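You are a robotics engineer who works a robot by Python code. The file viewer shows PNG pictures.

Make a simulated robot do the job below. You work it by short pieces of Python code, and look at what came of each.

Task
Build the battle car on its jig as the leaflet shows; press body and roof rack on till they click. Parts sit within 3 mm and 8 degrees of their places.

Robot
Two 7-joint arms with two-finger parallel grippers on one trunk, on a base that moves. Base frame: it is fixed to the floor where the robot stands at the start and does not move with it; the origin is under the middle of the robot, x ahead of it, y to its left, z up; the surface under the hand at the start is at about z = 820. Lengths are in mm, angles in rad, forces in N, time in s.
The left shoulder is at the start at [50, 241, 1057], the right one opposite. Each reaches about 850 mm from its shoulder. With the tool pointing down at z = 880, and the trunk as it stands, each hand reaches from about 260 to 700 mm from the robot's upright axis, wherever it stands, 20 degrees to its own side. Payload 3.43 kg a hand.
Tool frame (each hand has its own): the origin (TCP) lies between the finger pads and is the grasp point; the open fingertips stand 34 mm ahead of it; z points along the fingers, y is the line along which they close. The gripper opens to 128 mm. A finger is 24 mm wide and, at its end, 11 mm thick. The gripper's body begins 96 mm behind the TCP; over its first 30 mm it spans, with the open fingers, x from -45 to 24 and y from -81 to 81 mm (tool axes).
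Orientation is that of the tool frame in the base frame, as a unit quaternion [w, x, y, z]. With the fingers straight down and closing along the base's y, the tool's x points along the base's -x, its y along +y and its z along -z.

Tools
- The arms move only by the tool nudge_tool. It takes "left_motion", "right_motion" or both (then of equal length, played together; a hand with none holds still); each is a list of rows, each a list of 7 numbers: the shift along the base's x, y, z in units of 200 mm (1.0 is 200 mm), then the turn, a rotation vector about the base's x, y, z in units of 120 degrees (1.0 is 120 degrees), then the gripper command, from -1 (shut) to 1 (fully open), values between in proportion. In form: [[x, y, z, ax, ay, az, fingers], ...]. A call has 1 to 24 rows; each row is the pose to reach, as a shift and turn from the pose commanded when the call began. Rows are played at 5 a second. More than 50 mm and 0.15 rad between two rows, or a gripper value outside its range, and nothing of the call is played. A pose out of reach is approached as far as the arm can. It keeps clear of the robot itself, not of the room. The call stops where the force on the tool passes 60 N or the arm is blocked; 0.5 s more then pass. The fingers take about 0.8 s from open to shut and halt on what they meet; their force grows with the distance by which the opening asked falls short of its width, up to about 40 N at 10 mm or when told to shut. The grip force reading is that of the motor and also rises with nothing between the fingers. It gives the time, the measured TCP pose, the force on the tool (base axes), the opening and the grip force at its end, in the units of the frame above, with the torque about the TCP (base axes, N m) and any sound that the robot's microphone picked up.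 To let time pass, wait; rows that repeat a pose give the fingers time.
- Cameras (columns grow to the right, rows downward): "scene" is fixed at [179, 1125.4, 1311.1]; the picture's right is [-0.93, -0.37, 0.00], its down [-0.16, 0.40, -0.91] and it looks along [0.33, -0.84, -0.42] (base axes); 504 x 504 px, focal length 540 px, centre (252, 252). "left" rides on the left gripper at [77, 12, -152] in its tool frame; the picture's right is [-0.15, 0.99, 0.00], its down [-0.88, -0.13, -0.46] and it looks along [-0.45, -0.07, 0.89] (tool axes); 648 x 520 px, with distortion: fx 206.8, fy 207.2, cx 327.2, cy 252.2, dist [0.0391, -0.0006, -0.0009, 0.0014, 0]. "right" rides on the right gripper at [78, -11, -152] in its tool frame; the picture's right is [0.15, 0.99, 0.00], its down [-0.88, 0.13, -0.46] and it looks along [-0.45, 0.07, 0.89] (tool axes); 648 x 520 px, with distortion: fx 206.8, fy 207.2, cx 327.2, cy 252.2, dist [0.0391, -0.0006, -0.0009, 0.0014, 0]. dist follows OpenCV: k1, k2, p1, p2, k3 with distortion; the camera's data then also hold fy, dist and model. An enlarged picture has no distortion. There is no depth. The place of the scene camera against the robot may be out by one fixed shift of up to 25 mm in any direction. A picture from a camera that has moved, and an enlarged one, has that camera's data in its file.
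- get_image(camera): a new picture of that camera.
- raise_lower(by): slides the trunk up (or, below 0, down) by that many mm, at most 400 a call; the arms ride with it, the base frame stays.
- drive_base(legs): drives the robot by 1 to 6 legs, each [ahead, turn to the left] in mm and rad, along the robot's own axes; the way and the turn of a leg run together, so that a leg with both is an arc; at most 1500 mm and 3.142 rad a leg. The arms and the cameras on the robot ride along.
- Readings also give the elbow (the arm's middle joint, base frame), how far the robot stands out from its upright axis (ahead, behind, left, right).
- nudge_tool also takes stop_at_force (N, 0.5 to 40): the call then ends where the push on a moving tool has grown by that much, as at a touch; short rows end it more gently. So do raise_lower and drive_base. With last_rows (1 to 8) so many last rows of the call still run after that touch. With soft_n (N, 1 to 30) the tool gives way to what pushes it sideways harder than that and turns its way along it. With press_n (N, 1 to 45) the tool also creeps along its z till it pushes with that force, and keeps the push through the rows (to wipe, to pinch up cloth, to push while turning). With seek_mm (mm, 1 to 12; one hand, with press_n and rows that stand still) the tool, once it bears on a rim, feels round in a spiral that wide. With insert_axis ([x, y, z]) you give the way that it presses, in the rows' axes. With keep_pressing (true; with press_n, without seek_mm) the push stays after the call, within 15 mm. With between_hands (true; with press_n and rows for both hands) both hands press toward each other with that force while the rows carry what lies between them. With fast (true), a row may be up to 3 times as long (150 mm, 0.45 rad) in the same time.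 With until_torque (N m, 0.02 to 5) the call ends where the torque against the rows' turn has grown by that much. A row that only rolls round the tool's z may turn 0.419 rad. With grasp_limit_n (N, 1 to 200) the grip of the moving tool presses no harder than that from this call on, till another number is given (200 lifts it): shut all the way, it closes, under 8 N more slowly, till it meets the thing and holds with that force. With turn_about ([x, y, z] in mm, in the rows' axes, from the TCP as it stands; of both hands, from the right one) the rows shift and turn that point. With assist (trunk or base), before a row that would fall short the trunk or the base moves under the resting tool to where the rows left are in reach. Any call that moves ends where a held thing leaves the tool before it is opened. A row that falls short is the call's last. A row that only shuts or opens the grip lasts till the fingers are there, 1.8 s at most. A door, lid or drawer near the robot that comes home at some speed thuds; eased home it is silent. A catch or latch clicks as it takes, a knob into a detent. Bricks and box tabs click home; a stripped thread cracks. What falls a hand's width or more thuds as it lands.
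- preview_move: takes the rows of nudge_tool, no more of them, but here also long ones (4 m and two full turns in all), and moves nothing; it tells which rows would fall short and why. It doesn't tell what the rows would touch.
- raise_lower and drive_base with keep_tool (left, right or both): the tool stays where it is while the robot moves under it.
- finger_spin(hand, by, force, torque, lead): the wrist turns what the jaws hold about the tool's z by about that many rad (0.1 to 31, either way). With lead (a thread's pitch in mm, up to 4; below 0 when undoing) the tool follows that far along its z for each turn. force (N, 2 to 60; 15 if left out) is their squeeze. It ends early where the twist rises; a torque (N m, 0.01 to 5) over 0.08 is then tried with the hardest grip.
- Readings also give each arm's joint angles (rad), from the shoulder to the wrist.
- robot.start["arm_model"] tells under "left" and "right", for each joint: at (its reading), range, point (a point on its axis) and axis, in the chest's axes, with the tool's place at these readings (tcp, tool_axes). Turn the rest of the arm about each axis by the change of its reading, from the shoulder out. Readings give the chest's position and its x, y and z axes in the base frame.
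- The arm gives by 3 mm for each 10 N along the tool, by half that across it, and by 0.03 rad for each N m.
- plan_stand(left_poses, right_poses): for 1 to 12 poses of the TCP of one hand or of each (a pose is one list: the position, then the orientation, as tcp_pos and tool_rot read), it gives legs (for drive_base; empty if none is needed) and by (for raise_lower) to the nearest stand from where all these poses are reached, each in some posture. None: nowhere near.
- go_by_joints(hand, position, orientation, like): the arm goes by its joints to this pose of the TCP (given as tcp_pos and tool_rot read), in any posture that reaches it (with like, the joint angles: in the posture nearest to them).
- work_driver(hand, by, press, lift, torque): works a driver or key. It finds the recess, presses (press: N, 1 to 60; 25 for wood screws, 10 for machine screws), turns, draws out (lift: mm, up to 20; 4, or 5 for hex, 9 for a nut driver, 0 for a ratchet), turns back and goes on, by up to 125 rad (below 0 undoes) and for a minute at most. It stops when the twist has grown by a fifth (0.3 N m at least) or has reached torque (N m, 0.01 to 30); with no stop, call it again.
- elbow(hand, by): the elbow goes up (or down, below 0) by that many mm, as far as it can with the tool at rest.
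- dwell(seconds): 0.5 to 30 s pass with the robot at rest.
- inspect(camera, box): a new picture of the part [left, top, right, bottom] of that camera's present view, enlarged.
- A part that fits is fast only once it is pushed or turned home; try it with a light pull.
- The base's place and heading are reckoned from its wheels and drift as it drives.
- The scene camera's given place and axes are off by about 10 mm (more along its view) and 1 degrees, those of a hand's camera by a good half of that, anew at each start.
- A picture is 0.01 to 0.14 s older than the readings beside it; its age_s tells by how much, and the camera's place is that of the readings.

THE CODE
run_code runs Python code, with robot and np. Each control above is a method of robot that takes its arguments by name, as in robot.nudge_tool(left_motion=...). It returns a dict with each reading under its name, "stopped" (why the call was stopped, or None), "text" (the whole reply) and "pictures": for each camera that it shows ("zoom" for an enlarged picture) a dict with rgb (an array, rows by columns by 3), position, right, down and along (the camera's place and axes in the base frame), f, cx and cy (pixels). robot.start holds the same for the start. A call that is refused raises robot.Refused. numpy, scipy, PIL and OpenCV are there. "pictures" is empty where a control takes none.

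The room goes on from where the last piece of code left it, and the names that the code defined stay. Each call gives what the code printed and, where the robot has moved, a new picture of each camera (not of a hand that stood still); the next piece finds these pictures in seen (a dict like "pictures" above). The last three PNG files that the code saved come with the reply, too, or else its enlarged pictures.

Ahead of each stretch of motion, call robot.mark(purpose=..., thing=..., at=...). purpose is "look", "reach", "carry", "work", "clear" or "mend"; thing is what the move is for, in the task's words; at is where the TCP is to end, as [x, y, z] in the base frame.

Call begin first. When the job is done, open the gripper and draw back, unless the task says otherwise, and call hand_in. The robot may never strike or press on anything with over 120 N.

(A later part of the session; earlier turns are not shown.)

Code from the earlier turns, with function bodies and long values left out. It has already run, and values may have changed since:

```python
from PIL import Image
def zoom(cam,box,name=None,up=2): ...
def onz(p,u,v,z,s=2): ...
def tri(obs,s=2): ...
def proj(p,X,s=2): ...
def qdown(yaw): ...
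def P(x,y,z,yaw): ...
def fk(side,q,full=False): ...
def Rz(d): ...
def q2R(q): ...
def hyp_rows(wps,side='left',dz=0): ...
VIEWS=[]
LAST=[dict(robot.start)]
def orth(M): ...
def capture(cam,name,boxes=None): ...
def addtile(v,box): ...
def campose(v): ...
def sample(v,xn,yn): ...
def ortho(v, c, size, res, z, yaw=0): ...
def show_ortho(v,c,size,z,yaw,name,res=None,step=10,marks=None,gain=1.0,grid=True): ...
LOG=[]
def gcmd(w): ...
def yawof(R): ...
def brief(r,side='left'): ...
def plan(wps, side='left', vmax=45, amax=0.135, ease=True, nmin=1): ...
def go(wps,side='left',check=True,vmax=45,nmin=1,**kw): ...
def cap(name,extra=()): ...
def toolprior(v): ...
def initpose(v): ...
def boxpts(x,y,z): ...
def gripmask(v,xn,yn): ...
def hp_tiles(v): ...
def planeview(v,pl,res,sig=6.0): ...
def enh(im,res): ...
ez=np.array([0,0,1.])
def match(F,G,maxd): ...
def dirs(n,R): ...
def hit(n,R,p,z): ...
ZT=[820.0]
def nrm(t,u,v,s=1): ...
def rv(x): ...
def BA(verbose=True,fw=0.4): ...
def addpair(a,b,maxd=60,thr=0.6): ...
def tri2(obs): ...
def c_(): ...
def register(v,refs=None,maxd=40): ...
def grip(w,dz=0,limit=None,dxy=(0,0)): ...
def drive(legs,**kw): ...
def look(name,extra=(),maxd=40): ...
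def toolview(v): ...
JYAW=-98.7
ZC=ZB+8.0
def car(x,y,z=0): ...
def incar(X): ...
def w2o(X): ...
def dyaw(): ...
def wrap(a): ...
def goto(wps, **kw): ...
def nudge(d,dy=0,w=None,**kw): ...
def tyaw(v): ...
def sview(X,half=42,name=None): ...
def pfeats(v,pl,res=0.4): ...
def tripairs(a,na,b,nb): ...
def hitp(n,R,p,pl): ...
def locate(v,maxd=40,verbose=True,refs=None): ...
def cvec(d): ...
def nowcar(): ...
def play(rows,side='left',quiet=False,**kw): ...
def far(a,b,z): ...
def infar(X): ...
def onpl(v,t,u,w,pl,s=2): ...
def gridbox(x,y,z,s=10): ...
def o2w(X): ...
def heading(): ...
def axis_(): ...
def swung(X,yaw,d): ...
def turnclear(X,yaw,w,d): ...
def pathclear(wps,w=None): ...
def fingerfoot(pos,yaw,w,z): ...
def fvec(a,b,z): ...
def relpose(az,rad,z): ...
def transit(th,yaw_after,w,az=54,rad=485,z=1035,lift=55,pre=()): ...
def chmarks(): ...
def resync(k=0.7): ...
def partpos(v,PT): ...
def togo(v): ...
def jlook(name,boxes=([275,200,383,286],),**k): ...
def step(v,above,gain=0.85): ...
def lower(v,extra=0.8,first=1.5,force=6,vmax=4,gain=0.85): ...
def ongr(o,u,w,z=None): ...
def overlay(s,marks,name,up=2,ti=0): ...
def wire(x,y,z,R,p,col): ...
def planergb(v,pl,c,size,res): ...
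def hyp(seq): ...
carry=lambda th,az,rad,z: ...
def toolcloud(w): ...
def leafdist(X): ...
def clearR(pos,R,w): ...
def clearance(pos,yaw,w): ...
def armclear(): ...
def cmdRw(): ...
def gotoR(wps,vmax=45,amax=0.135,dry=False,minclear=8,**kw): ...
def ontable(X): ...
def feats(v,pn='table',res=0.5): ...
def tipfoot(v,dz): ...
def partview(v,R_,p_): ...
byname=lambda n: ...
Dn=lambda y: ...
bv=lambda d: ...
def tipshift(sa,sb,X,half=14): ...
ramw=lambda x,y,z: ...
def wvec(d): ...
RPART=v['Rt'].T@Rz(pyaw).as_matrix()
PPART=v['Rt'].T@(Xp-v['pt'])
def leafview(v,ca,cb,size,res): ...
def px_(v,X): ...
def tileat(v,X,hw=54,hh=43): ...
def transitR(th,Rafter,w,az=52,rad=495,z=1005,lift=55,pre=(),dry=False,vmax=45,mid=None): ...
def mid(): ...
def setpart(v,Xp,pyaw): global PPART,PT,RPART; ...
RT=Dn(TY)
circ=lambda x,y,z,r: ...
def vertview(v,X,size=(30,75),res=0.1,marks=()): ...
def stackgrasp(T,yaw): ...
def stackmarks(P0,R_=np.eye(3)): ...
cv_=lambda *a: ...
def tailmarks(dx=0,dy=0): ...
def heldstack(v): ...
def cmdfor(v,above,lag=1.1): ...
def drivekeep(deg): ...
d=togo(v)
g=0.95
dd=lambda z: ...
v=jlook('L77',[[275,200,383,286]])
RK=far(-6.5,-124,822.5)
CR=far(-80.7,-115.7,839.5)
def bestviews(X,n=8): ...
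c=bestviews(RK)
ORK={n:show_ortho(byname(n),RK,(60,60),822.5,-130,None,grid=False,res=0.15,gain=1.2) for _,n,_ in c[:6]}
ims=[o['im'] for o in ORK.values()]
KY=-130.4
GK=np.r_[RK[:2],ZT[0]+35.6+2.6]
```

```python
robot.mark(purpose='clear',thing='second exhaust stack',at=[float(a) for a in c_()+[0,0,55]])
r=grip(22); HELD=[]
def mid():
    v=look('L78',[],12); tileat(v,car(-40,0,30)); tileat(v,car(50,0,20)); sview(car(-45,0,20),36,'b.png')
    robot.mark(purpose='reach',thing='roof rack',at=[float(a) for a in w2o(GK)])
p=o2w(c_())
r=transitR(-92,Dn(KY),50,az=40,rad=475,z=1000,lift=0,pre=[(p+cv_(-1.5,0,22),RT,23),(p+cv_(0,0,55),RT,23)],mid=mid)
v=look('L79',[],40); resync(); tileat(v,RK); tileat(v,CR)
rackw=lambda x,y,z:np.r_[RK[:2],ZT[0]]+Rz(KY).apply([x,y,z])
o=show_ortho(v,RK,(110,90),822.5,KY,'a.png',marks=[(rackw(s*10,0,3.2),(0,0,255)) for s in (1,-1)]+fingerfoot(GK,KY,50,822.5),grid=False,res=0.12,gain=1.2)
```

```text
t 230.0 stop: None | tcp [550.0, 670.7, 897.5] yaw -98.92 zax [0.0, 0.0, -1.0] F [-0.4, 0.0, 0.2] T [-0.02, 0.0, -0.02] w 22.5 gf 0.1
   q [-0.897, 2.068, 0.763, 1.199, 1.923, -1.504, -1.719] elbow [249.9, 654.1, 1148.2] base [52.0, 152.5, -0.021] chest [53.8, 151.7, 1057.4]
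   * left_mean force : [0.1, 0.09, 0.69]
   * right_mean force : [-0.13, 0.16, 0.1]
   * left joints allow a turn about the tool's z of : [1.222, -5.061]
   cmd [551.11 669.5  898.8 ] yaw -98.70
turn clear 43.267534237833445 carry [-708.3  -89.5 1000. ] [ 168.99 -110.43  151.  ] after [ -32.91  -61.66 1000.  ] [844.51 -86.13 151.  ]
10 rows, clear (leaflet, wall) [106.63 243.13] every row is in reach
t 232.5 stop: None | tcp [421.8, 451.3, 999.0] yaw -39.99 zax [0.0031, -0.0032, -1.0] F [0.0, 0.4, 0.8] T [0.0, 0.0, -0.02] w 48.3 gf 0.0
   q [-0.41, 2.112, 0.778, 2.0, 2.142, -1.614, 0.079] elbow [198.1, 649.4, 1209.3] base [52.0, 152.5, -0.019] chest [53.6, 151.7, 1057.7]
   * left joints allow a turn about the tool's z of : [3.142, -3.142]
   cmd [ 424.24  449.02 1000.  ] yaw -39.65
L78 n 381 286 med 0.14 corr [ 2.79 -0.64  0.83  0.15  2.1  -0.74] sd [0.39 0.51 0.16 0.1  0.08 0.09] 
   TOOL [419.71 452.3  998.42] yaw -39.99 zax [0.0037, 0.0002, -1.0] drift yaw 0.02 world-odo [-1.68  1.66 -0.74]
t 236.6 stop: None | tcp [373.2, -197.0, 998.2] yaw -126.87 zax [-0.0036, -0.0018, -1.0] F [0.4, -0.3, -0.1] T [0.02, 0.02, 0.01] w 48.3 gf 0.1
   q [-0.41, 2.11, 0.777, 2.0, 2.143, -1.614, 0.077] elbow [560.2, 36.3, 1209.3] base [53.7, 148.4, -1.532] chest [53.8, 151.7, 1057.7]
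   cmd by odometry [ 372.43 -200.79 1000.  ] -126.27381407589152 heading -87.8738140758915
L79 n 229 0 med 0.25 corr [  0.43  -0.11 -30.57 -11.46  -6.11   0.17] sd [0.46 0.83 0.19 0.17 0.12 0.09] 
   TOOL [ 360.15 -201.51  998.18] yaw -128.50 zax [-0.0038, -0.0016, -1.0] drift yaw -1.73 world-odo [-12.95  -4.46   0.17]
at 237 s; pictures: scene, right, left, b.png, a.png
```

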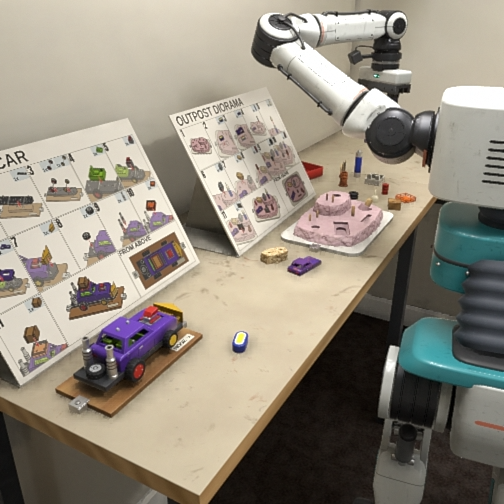

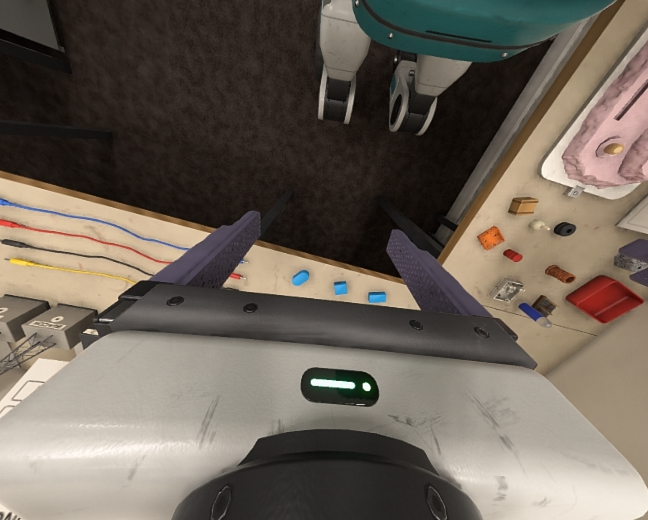

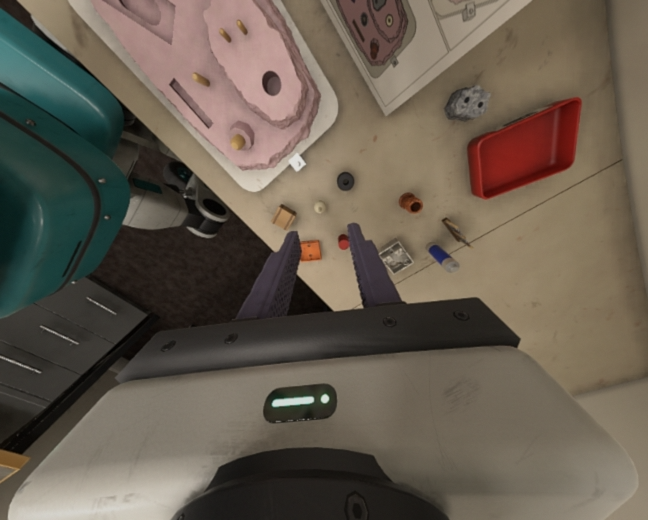

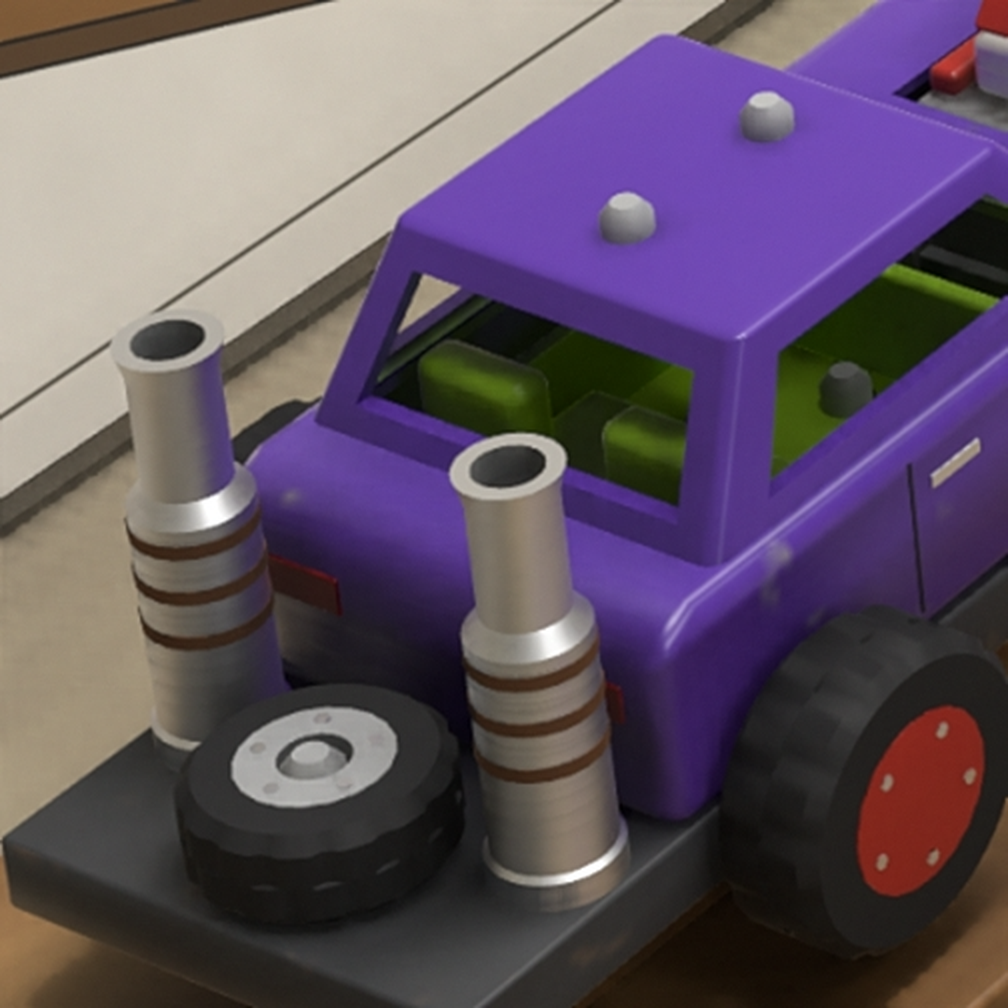

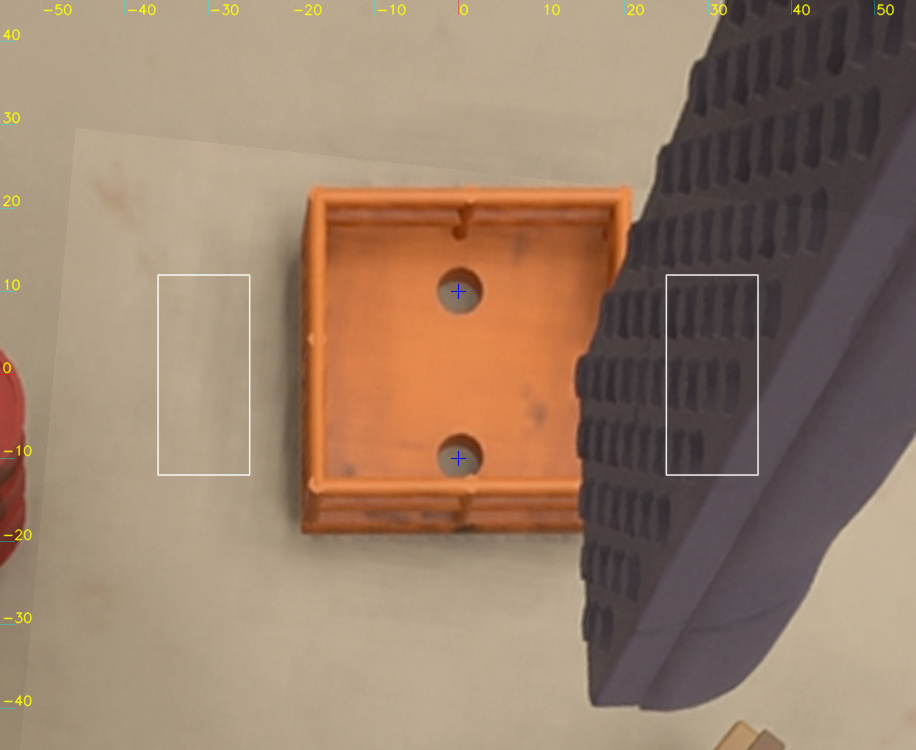

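```python
r=gotoR([(GK+[6,3,62],Dn(KY),50),(GK+22*ez,Dn(KY),50)],vmax=40)
v=look('L80',[[275,200,383,286]],8); tileat(v,CR)
o=show_ortho(v,RK,(90,70),822.5,KY,'a.png',marks=[(rackw(s*10,0,3.2),(0,0,255)) for s in (1,-1)]+fingerfoot(v['pt'],tyaw(v),v['w'],822.5),grid=False,res=0.1,gain=1.2)
print(Rz(-KY).apply(GK-v['pt']),np.array(LAST[0]['left_tcp_pos'])-c_())
```

```text
5 rows, clear (leaflet, wall) [165.79 285.35] every row is in reach
t 238.0 stop: None | tcp [291.1, -236.2, 880.5] yaw -128.92 zax [-0.0071, 0.001, -1.0] F [0.0, 0.6, -0.5] T [-0.02, -0.01, 0.0] w 48.3 gf 0.1
   q [-0.747, 2.391, 0.754, 2.044, 2.033, -1.178, 0.239] elbow [507.4, -52.3, 1220.0] base [53.7, 148.4, -1.532] chest [53.7, 151.6, 1057.7]
   * left joints allow a turn about the tool's z of : [3.316, -2.793]
   cmd [ 292.67 -237.17  879.52] yaw -128.67
L80 n 115 0 med 0.27 corr [-0.07 -0.06  1.5   0.87 -0.63 -0.  ] sd [0.88 1.04 0.47 0.1  0.11 0.17] 
   TOOL [ 277.2  -237.93  880.52] yaw -130.54 zax [-0.0063, 0.0024, -1.0] drift yaw -1.65 world-odo [-13.2   -2.58  -0.  ]
[  0.08   1.83 -23.01] [-1.57  0.97  0.98]
at 238 s; pictures: scene, left, a.png
```

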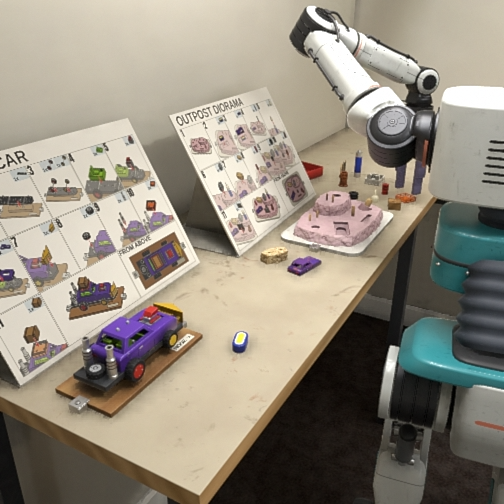

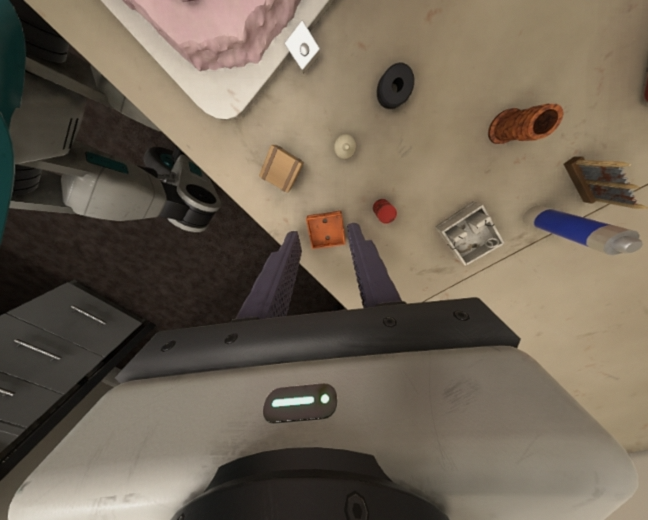

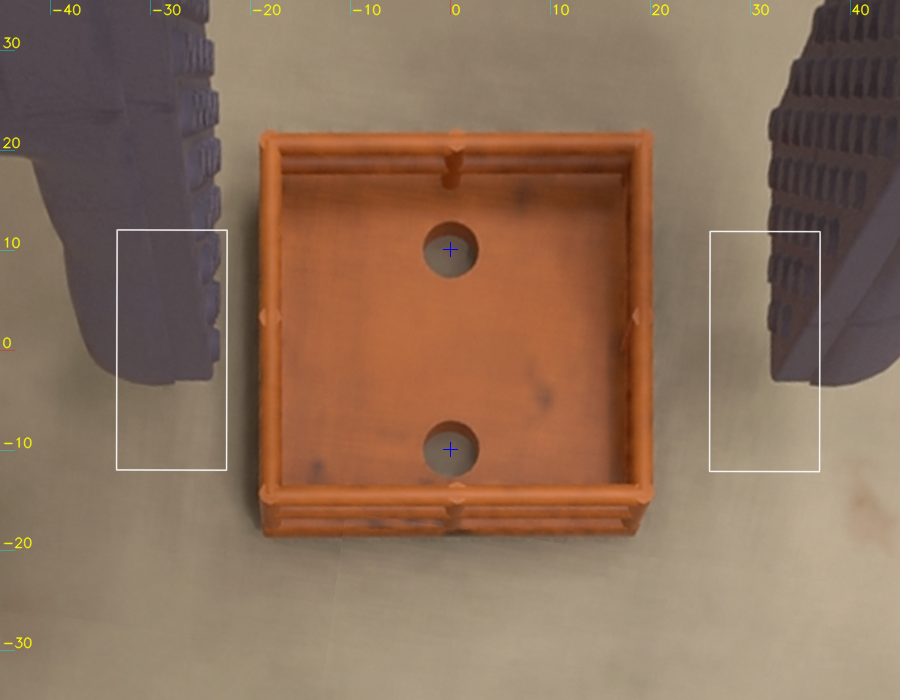

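```python
d=GK-v['pt']; g=0.5
r=go([(c_()+wvec([d[0]*g,d[1]*g,-7]),0,49),(c_()+wvec([d[0]*g,d[1]*g,d[2]+0.3]),0,49)],vmax=10,stop_at_force=6)
v=look('L81',[[275,200,383,286]],8); tileat(v,CR)
o=show_ortho(v,RK,(90,60),822.5,KY,'a.png',marks=[(rackw(s*10,0,3.2),(0,0,255)) for s in (1,-1)]+fingerfoot(v['pt'],tyaw(v),v['w'],822.5),grid=False,res=0.1,gain=1.2)
print(Rz(-KY).apply(GK-v['pt']),np.array(LAST[0]['left_tcp_pos'])-c_())
```

```text
t 239.4 stop: None | tcp [294.0, -237.2, 856.8] yaw -128.92 zax [-0.0081, -0.0016, -1.0] F [0.2, 0.4, -0.1] T [0.02, 0.02, 0.01] w 48.3 gf 0.0
   q [-0.789, 2.393, 0.724, 2.054, 1.983, -1.122, 0.253] elbow [506.8, -57.5, 1211.1] base [53.7, 148.4, -1.532] chest [53.6, 151.6, 1057.7]
   * left joints allow a turn about the tool's z of : [3.316, -2.793]
   cmd [ 293.36 -237.78  856.81] yaw -128.67
L81 n 51 0 med 0.19 corr [ 0.29  0.34  0.22 -0.8   0.73 -0.29] sd [1.02 1.15 0.7  0.11 0.14 0.22] 
   TOOL [ 279.19 -238.6   857.08] yaw -130.51 zax [-0.0071, 0.0012, -1.0] drift yaw -1.64 world-odo [-14.05  -1.93  -0.29]
[ 0.86 -0.12  0.43] [ 0.64  0.58 -0.01]
at 239 s; pictures: scene, left, a.png
```

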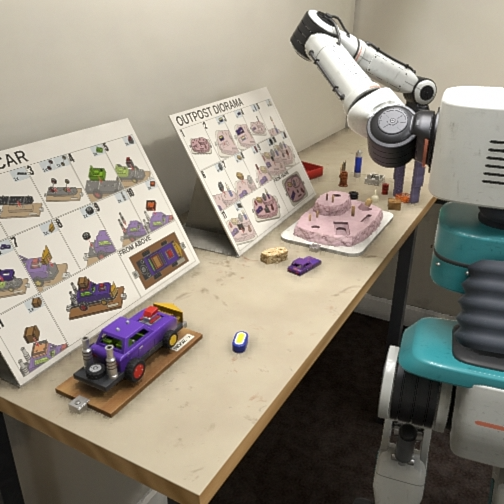

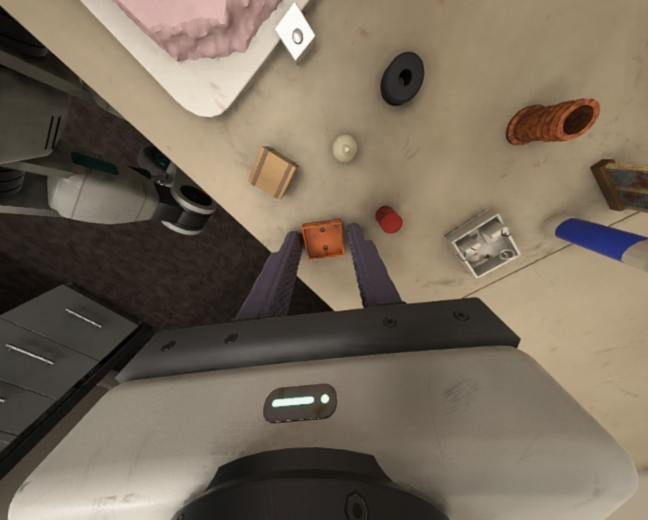

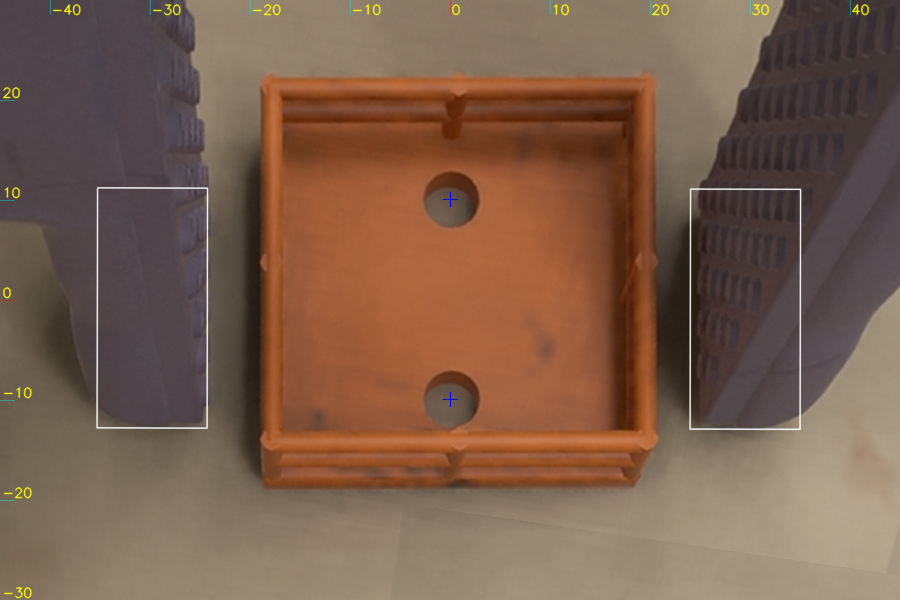

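```python
r=grip(0,0,32)
v=look('L82',[[275,200,383,286]],8)
o=show_ortho(v,RK,(66,50),822.5,KY,'a.png',marks=[(rackw(s*10,0,3.2),(0,0,255)) for s in (1,-1)]+fingerfoot(v['pt'],tyaw(v),v['w'],822.5),grid=False,res=0.07,gain=1.2)
studs=lambda cx=-16.85,cy=0:[(car(cx+s*10,cy,43.3),(255,0,0)) for s in (1,-1)]
OR={n:show_ortho(byname(n),car(-17,0,0),(40,50),ZC+43.3,JYAW,None,marks=studs(),grid=False,res=0.1,gain=1.2) for n in ('L50','L53','L78')}
Image.fromarray(np.hstack([o_['im'] for o_ in OR.values()])).save('b.png')
for l in LOG:
    if isinstance(l[1],dict) and 'press_n' in l[1]: i=LOG.index(l)
for l in LOG[i-1:i+4]: print(np.round(np.array(l[0])[:,:3]*200,2).tolist(),l[1],l[2]['left_tcp_pos'],l[2]['left_ft_force'],l[2]['stopped'],l[2].get('heard'),l[2]['clock'])
```

```text
t 240.6 stop: None | tcp [294.2, -237.3, 856.5] yaw -129.43 zax [-0.0063, -0.0008, -1.0] F [1.3, 0.1, 0.4] T [-0.01, -0.02, 0.02] w 37.4 gf 31.2
   q [-0.791, 2.393, 0.726, 2.054, 1.983, -1.122, 0.244] elbow [503.3, -58.2, 1213.1] base [53.7, 148.4, -1.532] chest [53.7, 151.6, 1057.7]
   * left_mean force : [0.07, 0.03, -0.11]
   * right_mean force : [0.12, -0.15, -0.16]
   * left joints allow a turn about the tool's z of : [3.316, -2.793]
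   cmd [ 293.36 -237.78  856.81] yaw -128.67
L82 n 67 0 med 0.23 corr [ 0.03 -0.43 -0.68  0.38  0.35  0.3 ] sd [0.94 1.15 0.59 0.1  0.12 0.19] 
   TOOL [ 279.45 -238.7   856.66] yaw -131.09 zax [-0.007, 0.0007, -1.0] drift yaw -1.67 world-odo [-13.68  -1.57   0.3 ]
[[-0.3, 0.26, -1.22], [-0.49, 0.43, -3.75], [-0.49, 0.43, -6.33], [-0.49, 0.43, -8.9], [-0.49, 0.43, -11.47], [-0.49, 0.43, -14.05], [-0.49, 0.43, -16.62], [-0.49, 0.43, -17.91]] {'stop_at_force': 6} [559.5, 593.9, 891.6] [-0.3, 0.9, 1.9] None None 151.3
[[0.44, 0.24, 0.0], [0.44, 0.24, 0.0], [0.44, 0.24, 0.0], [0.44, 0.24, 0.0], [0.44, 0.24, 0.0]] {'press_n': 20} [560.1, 593.9, 890.0] [-2.8, 1.0, 20.9] None snap 152.5
[[0.0, 0.0, 2.0], [0.0, 0.0, 2.0], [0.0, 0.0, 2.0]] {} [560.1, 593.9, 890.0] [-1.0, 0.5, 14.7] None None 153.2
[[0.0, 0.0, 3.5], [0.0, 0.0, 6.8], [0.0, 0.0, 6.8]] {} [560.1, 593.9, 890.0] [0.6, 0.7, 1.2] None None 153.9
[[0.0, 0.0, 2.6], [0.0, 0.0, 2.6]] {} [559.4, 592.5, 890.6] [0.0, 1.0, -2.7] None None 154.5
at 241 s; pictures: scene, left, a.png, b.png
```

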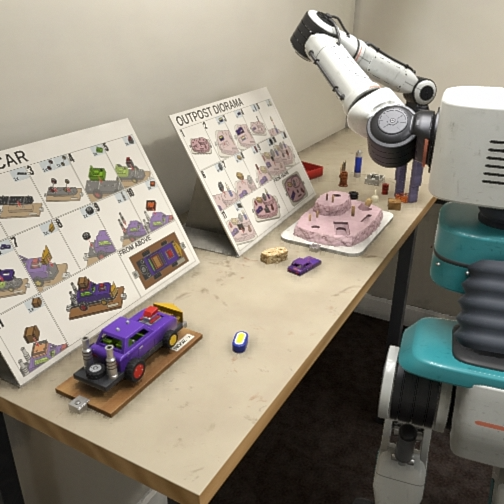

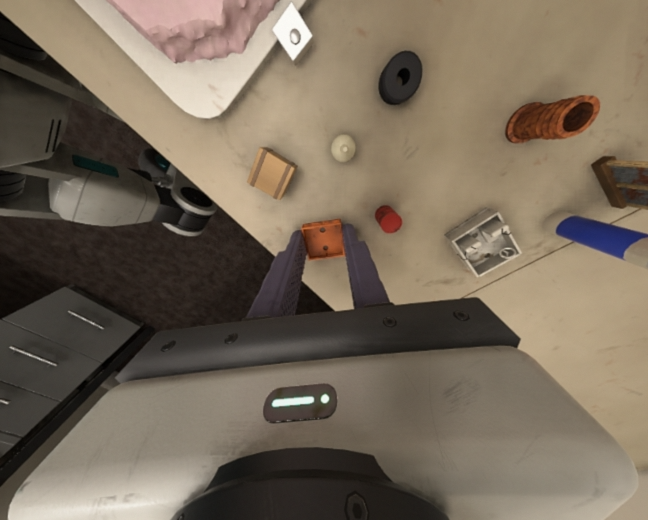

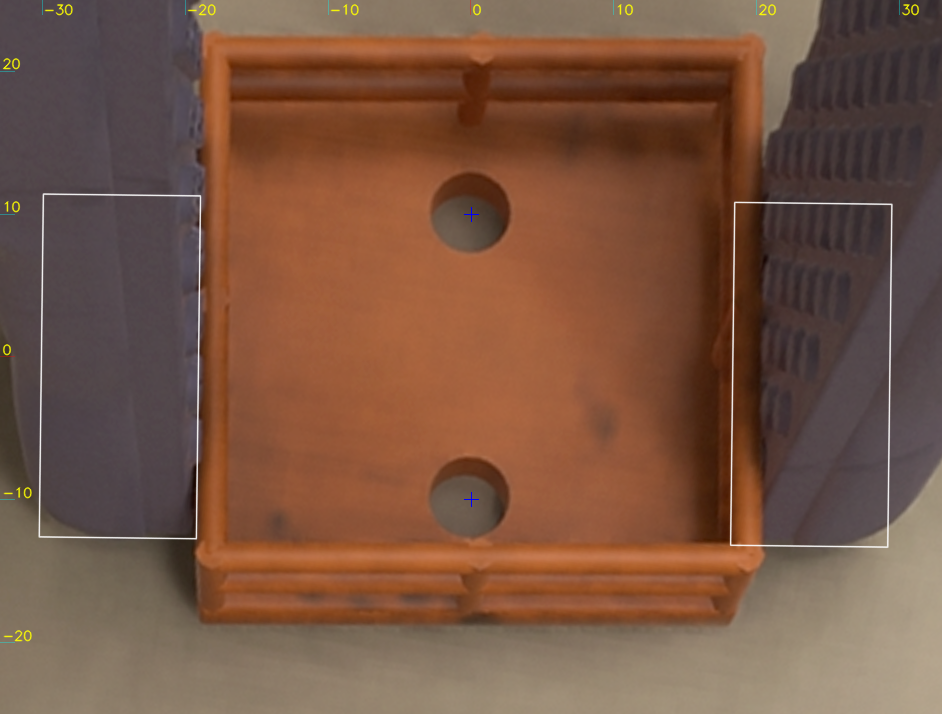

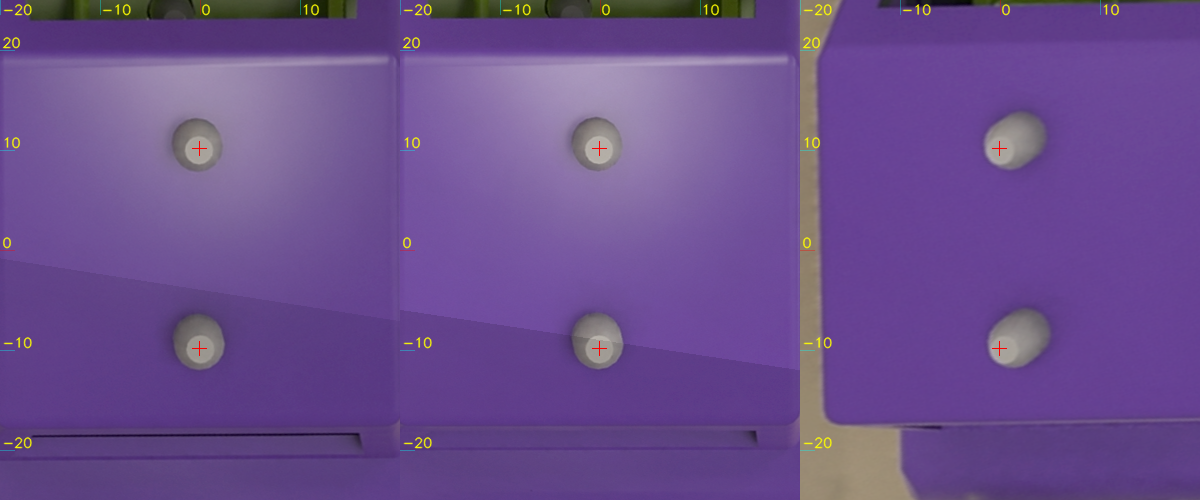

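```python
hF,hB=o['W'](470.5,212.5),o['W'](469.5,497.5); Xp=(hF+hB)/2; Xp[2]=ZT[0]
setpart(v,Xp,np.degrees(np.arctan2(*(hF-hB)[[1,0]])))
CYAW=JYAW+1.0; TY=CYAW-0.5; RT=Dn(TY); TG=np.array([-17.0,-0.2,39.8]); XT=car(*TG)-RT.apply(PPART)
for h in (-20,-25,-30,-35): print(h,hyp([(h,XT+cv_(120,-60,80),RT),(h,XT+30*ez,RT),(h,XT,RT)])[:200])
_=transitR(-26,RT,0,az=56,rad=497,z=1005,lift=50,pre=[(far(-60,-80,985),Dn(-140),0)],dry=True)
print(incar(XT))
```

```text
PT [  0.91  -0.12 -37.35] part yaw in hand 0.49
-20 every row is in reach
-25 left hand would fall short: row 1, 2, 3 (row 1: joint 6 at its end (1 is at the shoulder); short by 110.0 mm and 0.175 rad; another posture of the arm reaches the last pose; with assist the robot look
-30 left hand would fall short: row 1, 2, 3 (row 1: joint 1, 6 at its end (1 is at the shoulder); short by 134.0 mm and 0.175 rad; another posture of the arm reaches the last pose; with assist the robot l
-35 left hand would fall short: row 1, 2, 3 (row 1: joint 1, 6 at its end (1 is at the shoulder); short by 165.0 mm and 0.14 rad; another posture of the arm reaches the last pose; with assist the robot lo
turn clear 33.467708339469375 carry [-155.61   41.83 1005.  ] [722.36  18.01 156.  ] after [-674.92  -23.98 1005.  ] [202.72 -45.08 156.  ]
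8 rows, clear (leaflet, wall) [ 86.9  152.81] every row is in reach
[-17.91  -0.09  77.15]
at 241 s; pictures: scene
```

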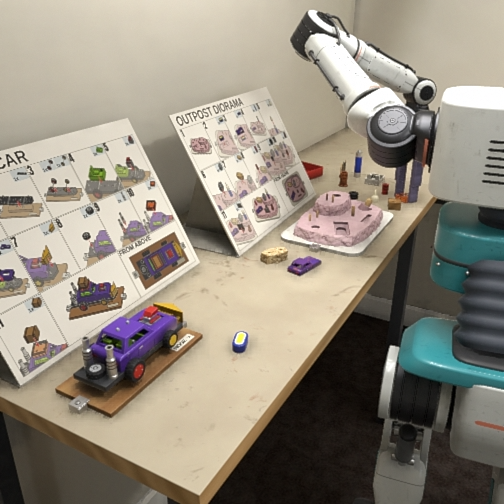

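```python
h0=heading(); p=o2w(c_())
def fullhyp(th,az,rad,z,pre,RT,ends,lift=50):
    d=th-h0; X=relpose(az,rad,z); Xa=swung(X,0,d)[0]
    seq=[(h0,p+lift*ez,cmdRw())]+[(h0,a,b) for a,b,_ in pre]+[(h0,X,Rz(-d)*RT)]+[(th,Xa+(ends[0]-Xa)*t,RT) for t in (0.2,0.4,0.6,0.8)]+[(th,e,RT) for e in ends]
    return hyp(seq)[:170]
pre=[(far(-60,-80,985),Dn(-145),0)]
for th,az,z in ((-26,56,1005),(-26,58,995),(-20,54,1000),(-15,50,1000),(-12,48,1000),(-8,45,1000)):
    print(th,az,z,fullhyp(th,az,497,z,pre,RT,[XT+45*ez,XT+15*ez,XT,XT+60*ez]))
print([j['range'] for j in robot.start['arm_model']['left']['joints']] if 'joints' in robot.start['arm_model']['left'] else robot.start['arm_model']['left'].keys())
```

```text
-26 56 1005 every row is in reach
-26 58 995 every row is in reach
-20 54 1000 every row is in reach
-15 50 1000 every row is in reach
-12 48 1000 every row is in reach
-8 45 1000 every row is in reach
dict_keys(['at', 'range', 'point', 'axis', 'slides', 'tcp', 'tool_axes'])
at 241 s; pictures: scene
```

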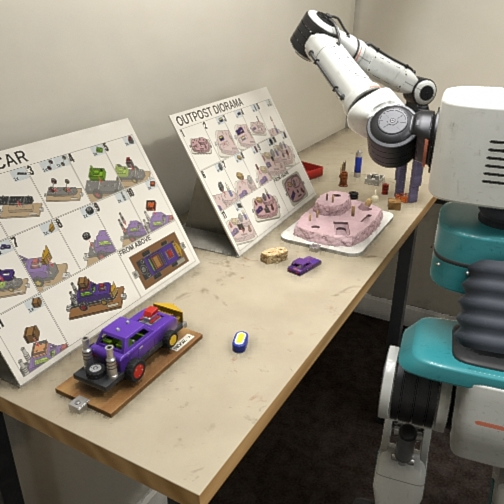

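```python
robot.mark(purpose='carry',thing='roof rack',at=[float(a) for a in w2o(XT)])
HELD=[boxpts((-22,20),(-21,21),(22,40))]
r=transitR(-23,RT,0,az=57,rad=497,z=1003,lift=50,pre=pre)
v=look('L83',[[275,200,383,286]],40); resync(); tileat(v,car(-17,0,43))
print(incar(v['pt']))
o=show_ortho(partview(v,RPART,PPART),[0,0],(66,50),3.2,0,'a.png',marks=[(np.array([s*10,0,3.2]),(0,0,255)) for s in (1,-1)],grid=False,res=0.1)
```

```text
turn clear 33.029652471147116 carry [-163.54   45.37 1003.  ] [714.46  21.59 154.  ] after [-701.1   -46.74 1003.  ] [176.42 -67.7  154.  ]
9 rows, clear (leaflet, wall) [ 83.57 148.43] every row is in reach
t 243.8 stop: None | tcp [476.2, -103.3, 1002.6] yaw -163.45 zax [-0.0026, 0.0037, -1.0] F [-0.2, -0.2, -0.8] T [0.02, 0.01, 0.01] w 37.1 gf 31.4
   q [0.672, 1.712, -0.07, 2.117, 2.019, -2.014, -0.728] elbow [604.2, 130.7, 1104.6] base [53.7, 148.4, -1.532] chest [53.7, 151.6, 1057.7]
   * left joints allow a turn about the tool's z of : [2.269, -4.189]
   cmd [ 480.25 -103.48 1003.  ] yaw -163.08
t 247.1 stop: None | tcp [466.9, 424.1, 1002.2] yaw -98.92 zax [-0.0041, 0.0017, -1.0] F [-0.9, 0.1, -0.4] T [0.03, 0.03, 0.03] w 37.1 gf 31.1
   q [0.665, 1.707, -0.061, 2.115, 2.016, -2.018, -0.724] elbow [311.2, 641.1, 1101.1] base [54.0, 154.5, -0.409] chest [53.7, 151.5, 1057.7]
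   cmd by odometry [ 467.29  427.1  1003.  ] -98.52197207980885 heading -23.321972079808845
L83 n 414 735 med 0.13 corr [-1.14 -1.25 15.05 -4.32  2.83  0.19] sd [0.4  0.73 0.21 0.15 0.09 0.08] 
   TOOL [ 467.79  420.75 1003.65] yaw -99.75 zax [-0.0021, -0.0002, -1.0] drift yaw -0.81 world-odo [ 1.27 -4.1   0.19]
not in view 357.12453550995366 -42.87523033869286
[189.64 -61.36 154.65]
at 247 s; pictures: scene, right, left, a.png
```

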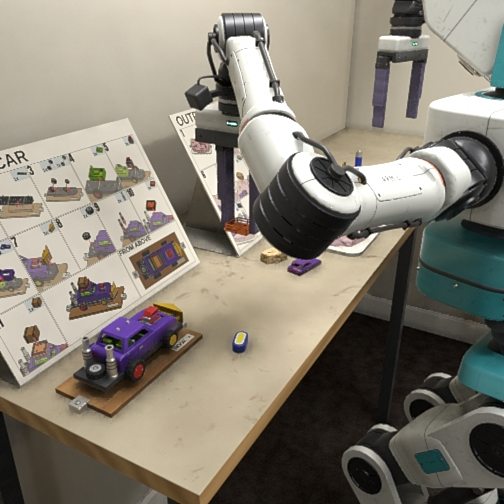

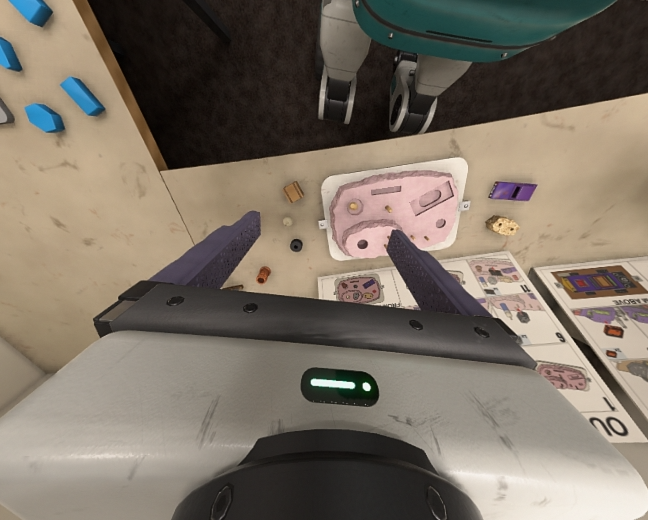

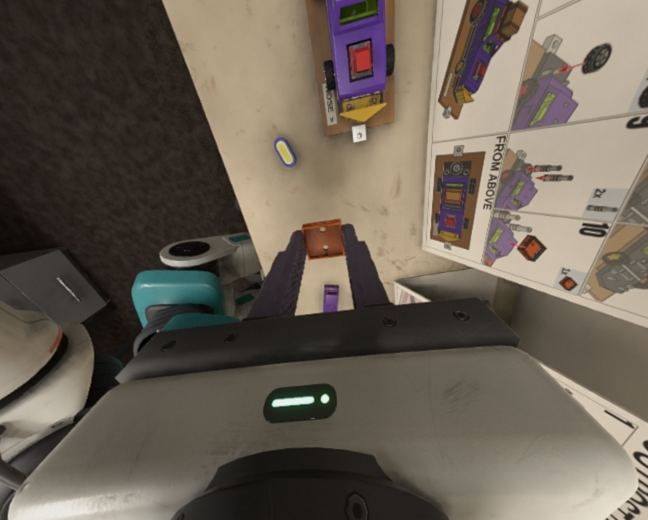

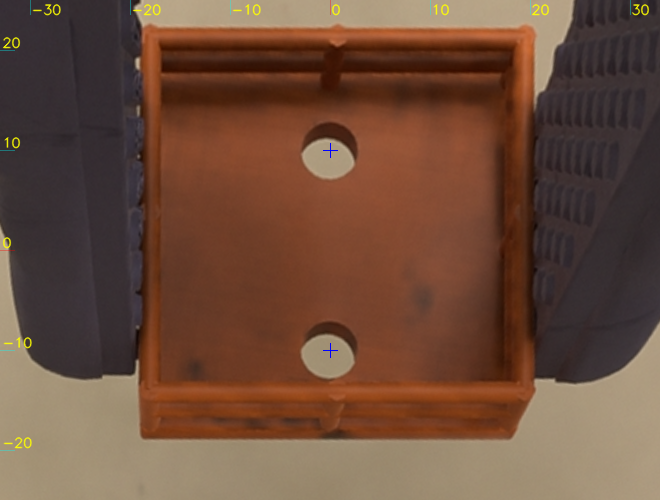

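```python
r=gotoR([(XT+cv_(14,-4,48),RT,0),(XT+cv_(0,0,18),RT,0)])
v=jlook('L84',[[275,200,383,286],[275,130,383,216]])
def rackmarks(v): return [(v['pt']+v['Rt']@(PPART+RPART@np.array([s*10,0,3.2])),(0,0,255)) for s in (1,-1)]
stud2=[(circ(-7.0,0.0,43.3,1.45),(255,0,0)),(circ(-27.0,-0.4,43.3,1.45),(255,0,0))]
o=show_ortho(v,car(-35,0,0),(80,100),ZC+43.3,JYAW,'a.png',marks=stud2+rackmarks(v)+tailmarks(0.45,-1.2),grid=False,res=0.09,gain=1.3)
s=sview(car(-17,0,48),26,'b.png'); print(np.array(LAST[0]['left_tcp_pos'])-c_())
```

```text
7 rows, clear (leaflet, wall) [ 96.86 224.5 ] every row is in reach
t 248.8 stop: None | tcp [556.9, 622.0, 943.8] yaw -98.11 zax [-0.0013, 0.0015, -1.0] F [-0.5, 0.4, -0.2] T [0.01, -0.03, 0.01] w 37.1 gf 31.0
   q [0.74, 1.939, -0.67, 1.536, 1.836, -1.682, -1.564] elbow [259.8, 647.0, 1144.5] base [54.0, 154.5, -0.409] chest [53.8, 151.6, 1057.3]
   * left joints allow a turn about the tool's z of : [1.396, -5.061]
   cmd [555.68 622.02 944.15] yaw -97.39
L84 n 35 442 med 0.10 corr [-1.07 -0.05  1.16  0.77 -0.81  0.61] sd [0.94 0.78 0.55 0.15 0.11 0.12] 
   TOOL [560.96 616.1  945.05] yaw -98.72 zax [-0.0015, 0.001, -1.0] drift yaw -0.75 world-odo [ 4.83 -6.2   0.61]
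PART [-16.68   1.02  58.7 ] to go [ -0.32  -1.22 -18.9 ] dyaw 0.52
[ 1.22 -0.02 -0.35]
at 249 s; pictures: scene, left, a.png, b.png
```

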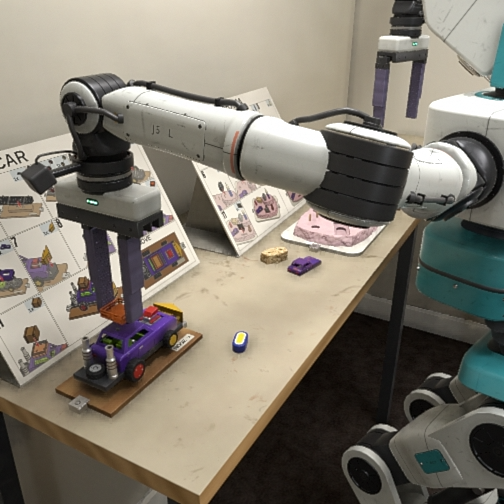

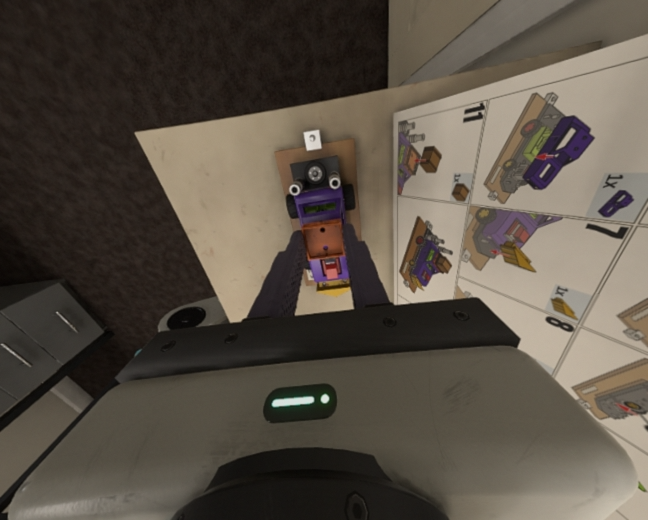

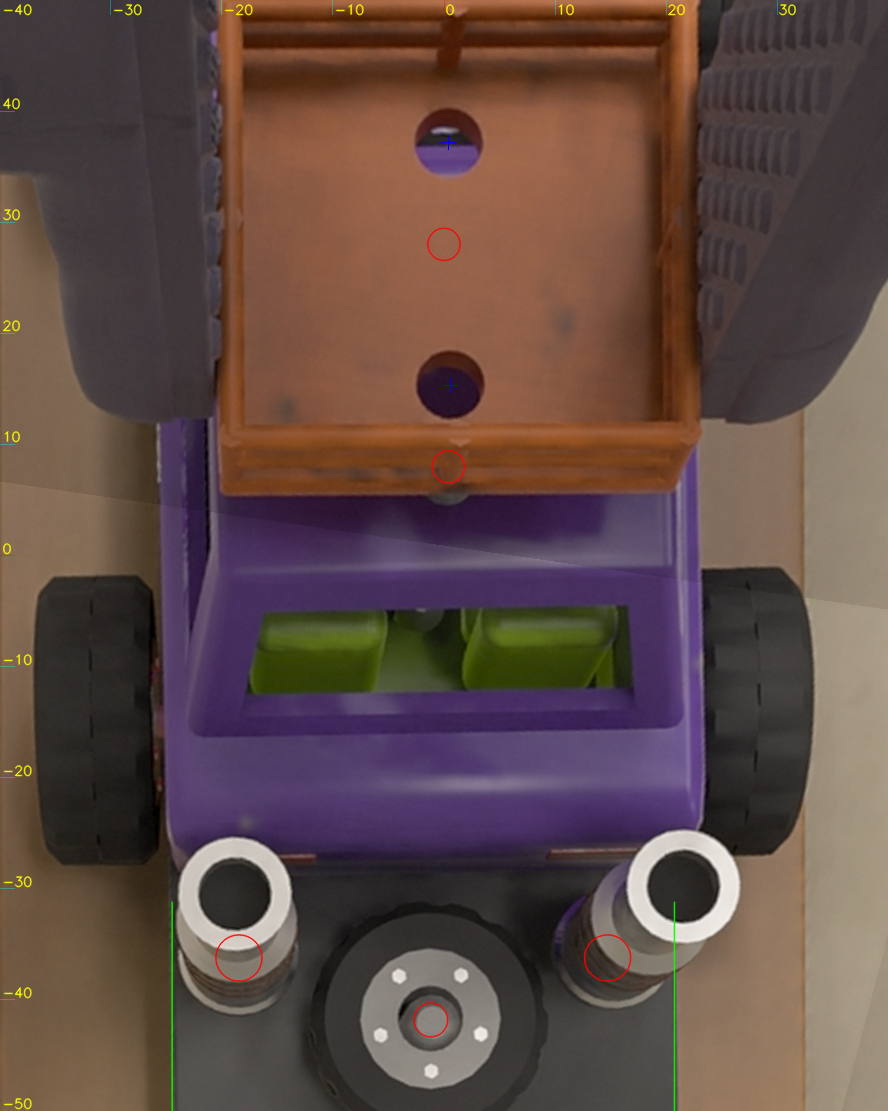

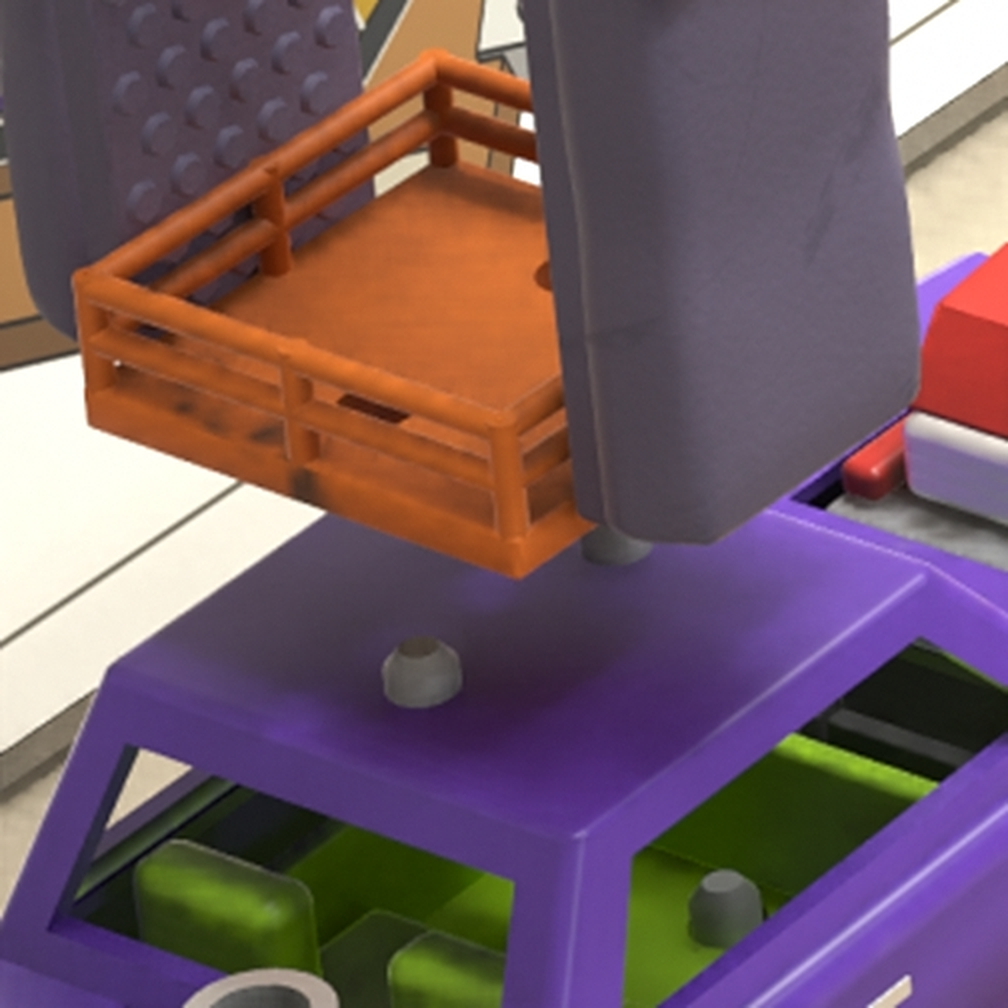

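```python
d=togo(v)
r=go([(c_()+cvec([d[0]*0.6,d[1]*0.7,d[2]+5.6]),0.35,0)],vmax=6,check=False)
v=jlook('L85',[[275,200,383,286]])
o=show_ortho(v,car(-20,0,0),(60,56),ZC+43.3,JYAW,'a.png',marks=stud2+rackmarks(v),grid=False,res=0.06,gain=1.6)
s=sview(car(-17,0,48),26,'b.png'); print(np.array(LAST[0]['left_tcp_pos'])-c_())
```

```text
PART [-16.68   1.02  58.7 ] to go [ -0.32  -1.22 -18.9 ] dyaw 0.52
t 250.1 stop: None | tcp [555.9, 622.4, 930.9] yaw -97.38 zax [-0.0026, 0.003, -1.0] F [-0.1, -0.1, 1.0] T [0.0, -0.02, 0.0] w 37.1 gf 30.8
   q [0.752, 1.948, -0.724, 1.555, 1.841, -1.641, -1.557] elbow [261.5, 646.9, 1144.5] base [54.0, 154.5, -0.409] chest [53.7, 151.6, 1057.3]
   * left joints allow a turn about the tool's z of : [1.396, -5.061]
   cmd [554.87 622.33 930.85] yaw -97.04
L85 n 53 444 med 0.09 corr [ 0.29 -1.3  -0.52 -0.45  0.4   0.08] sd [0.94 0.75 0.52 0.14 0.1  0.11] 
   TOOL [559.45 617.06 932.32] yaw -98.16 zax [-0.0009, 0.0025, -1.0] drift yaw -0.78 world-odo [ 4.39 -5.79  0.08]
PART [-17.46  -0.6   45.97] to go [ 0.46  0.4  -6.17] dyaw -0.04
[1.03 0.07 0.05]
at 250 s; pictures: scene, left, a.png, b.png
```

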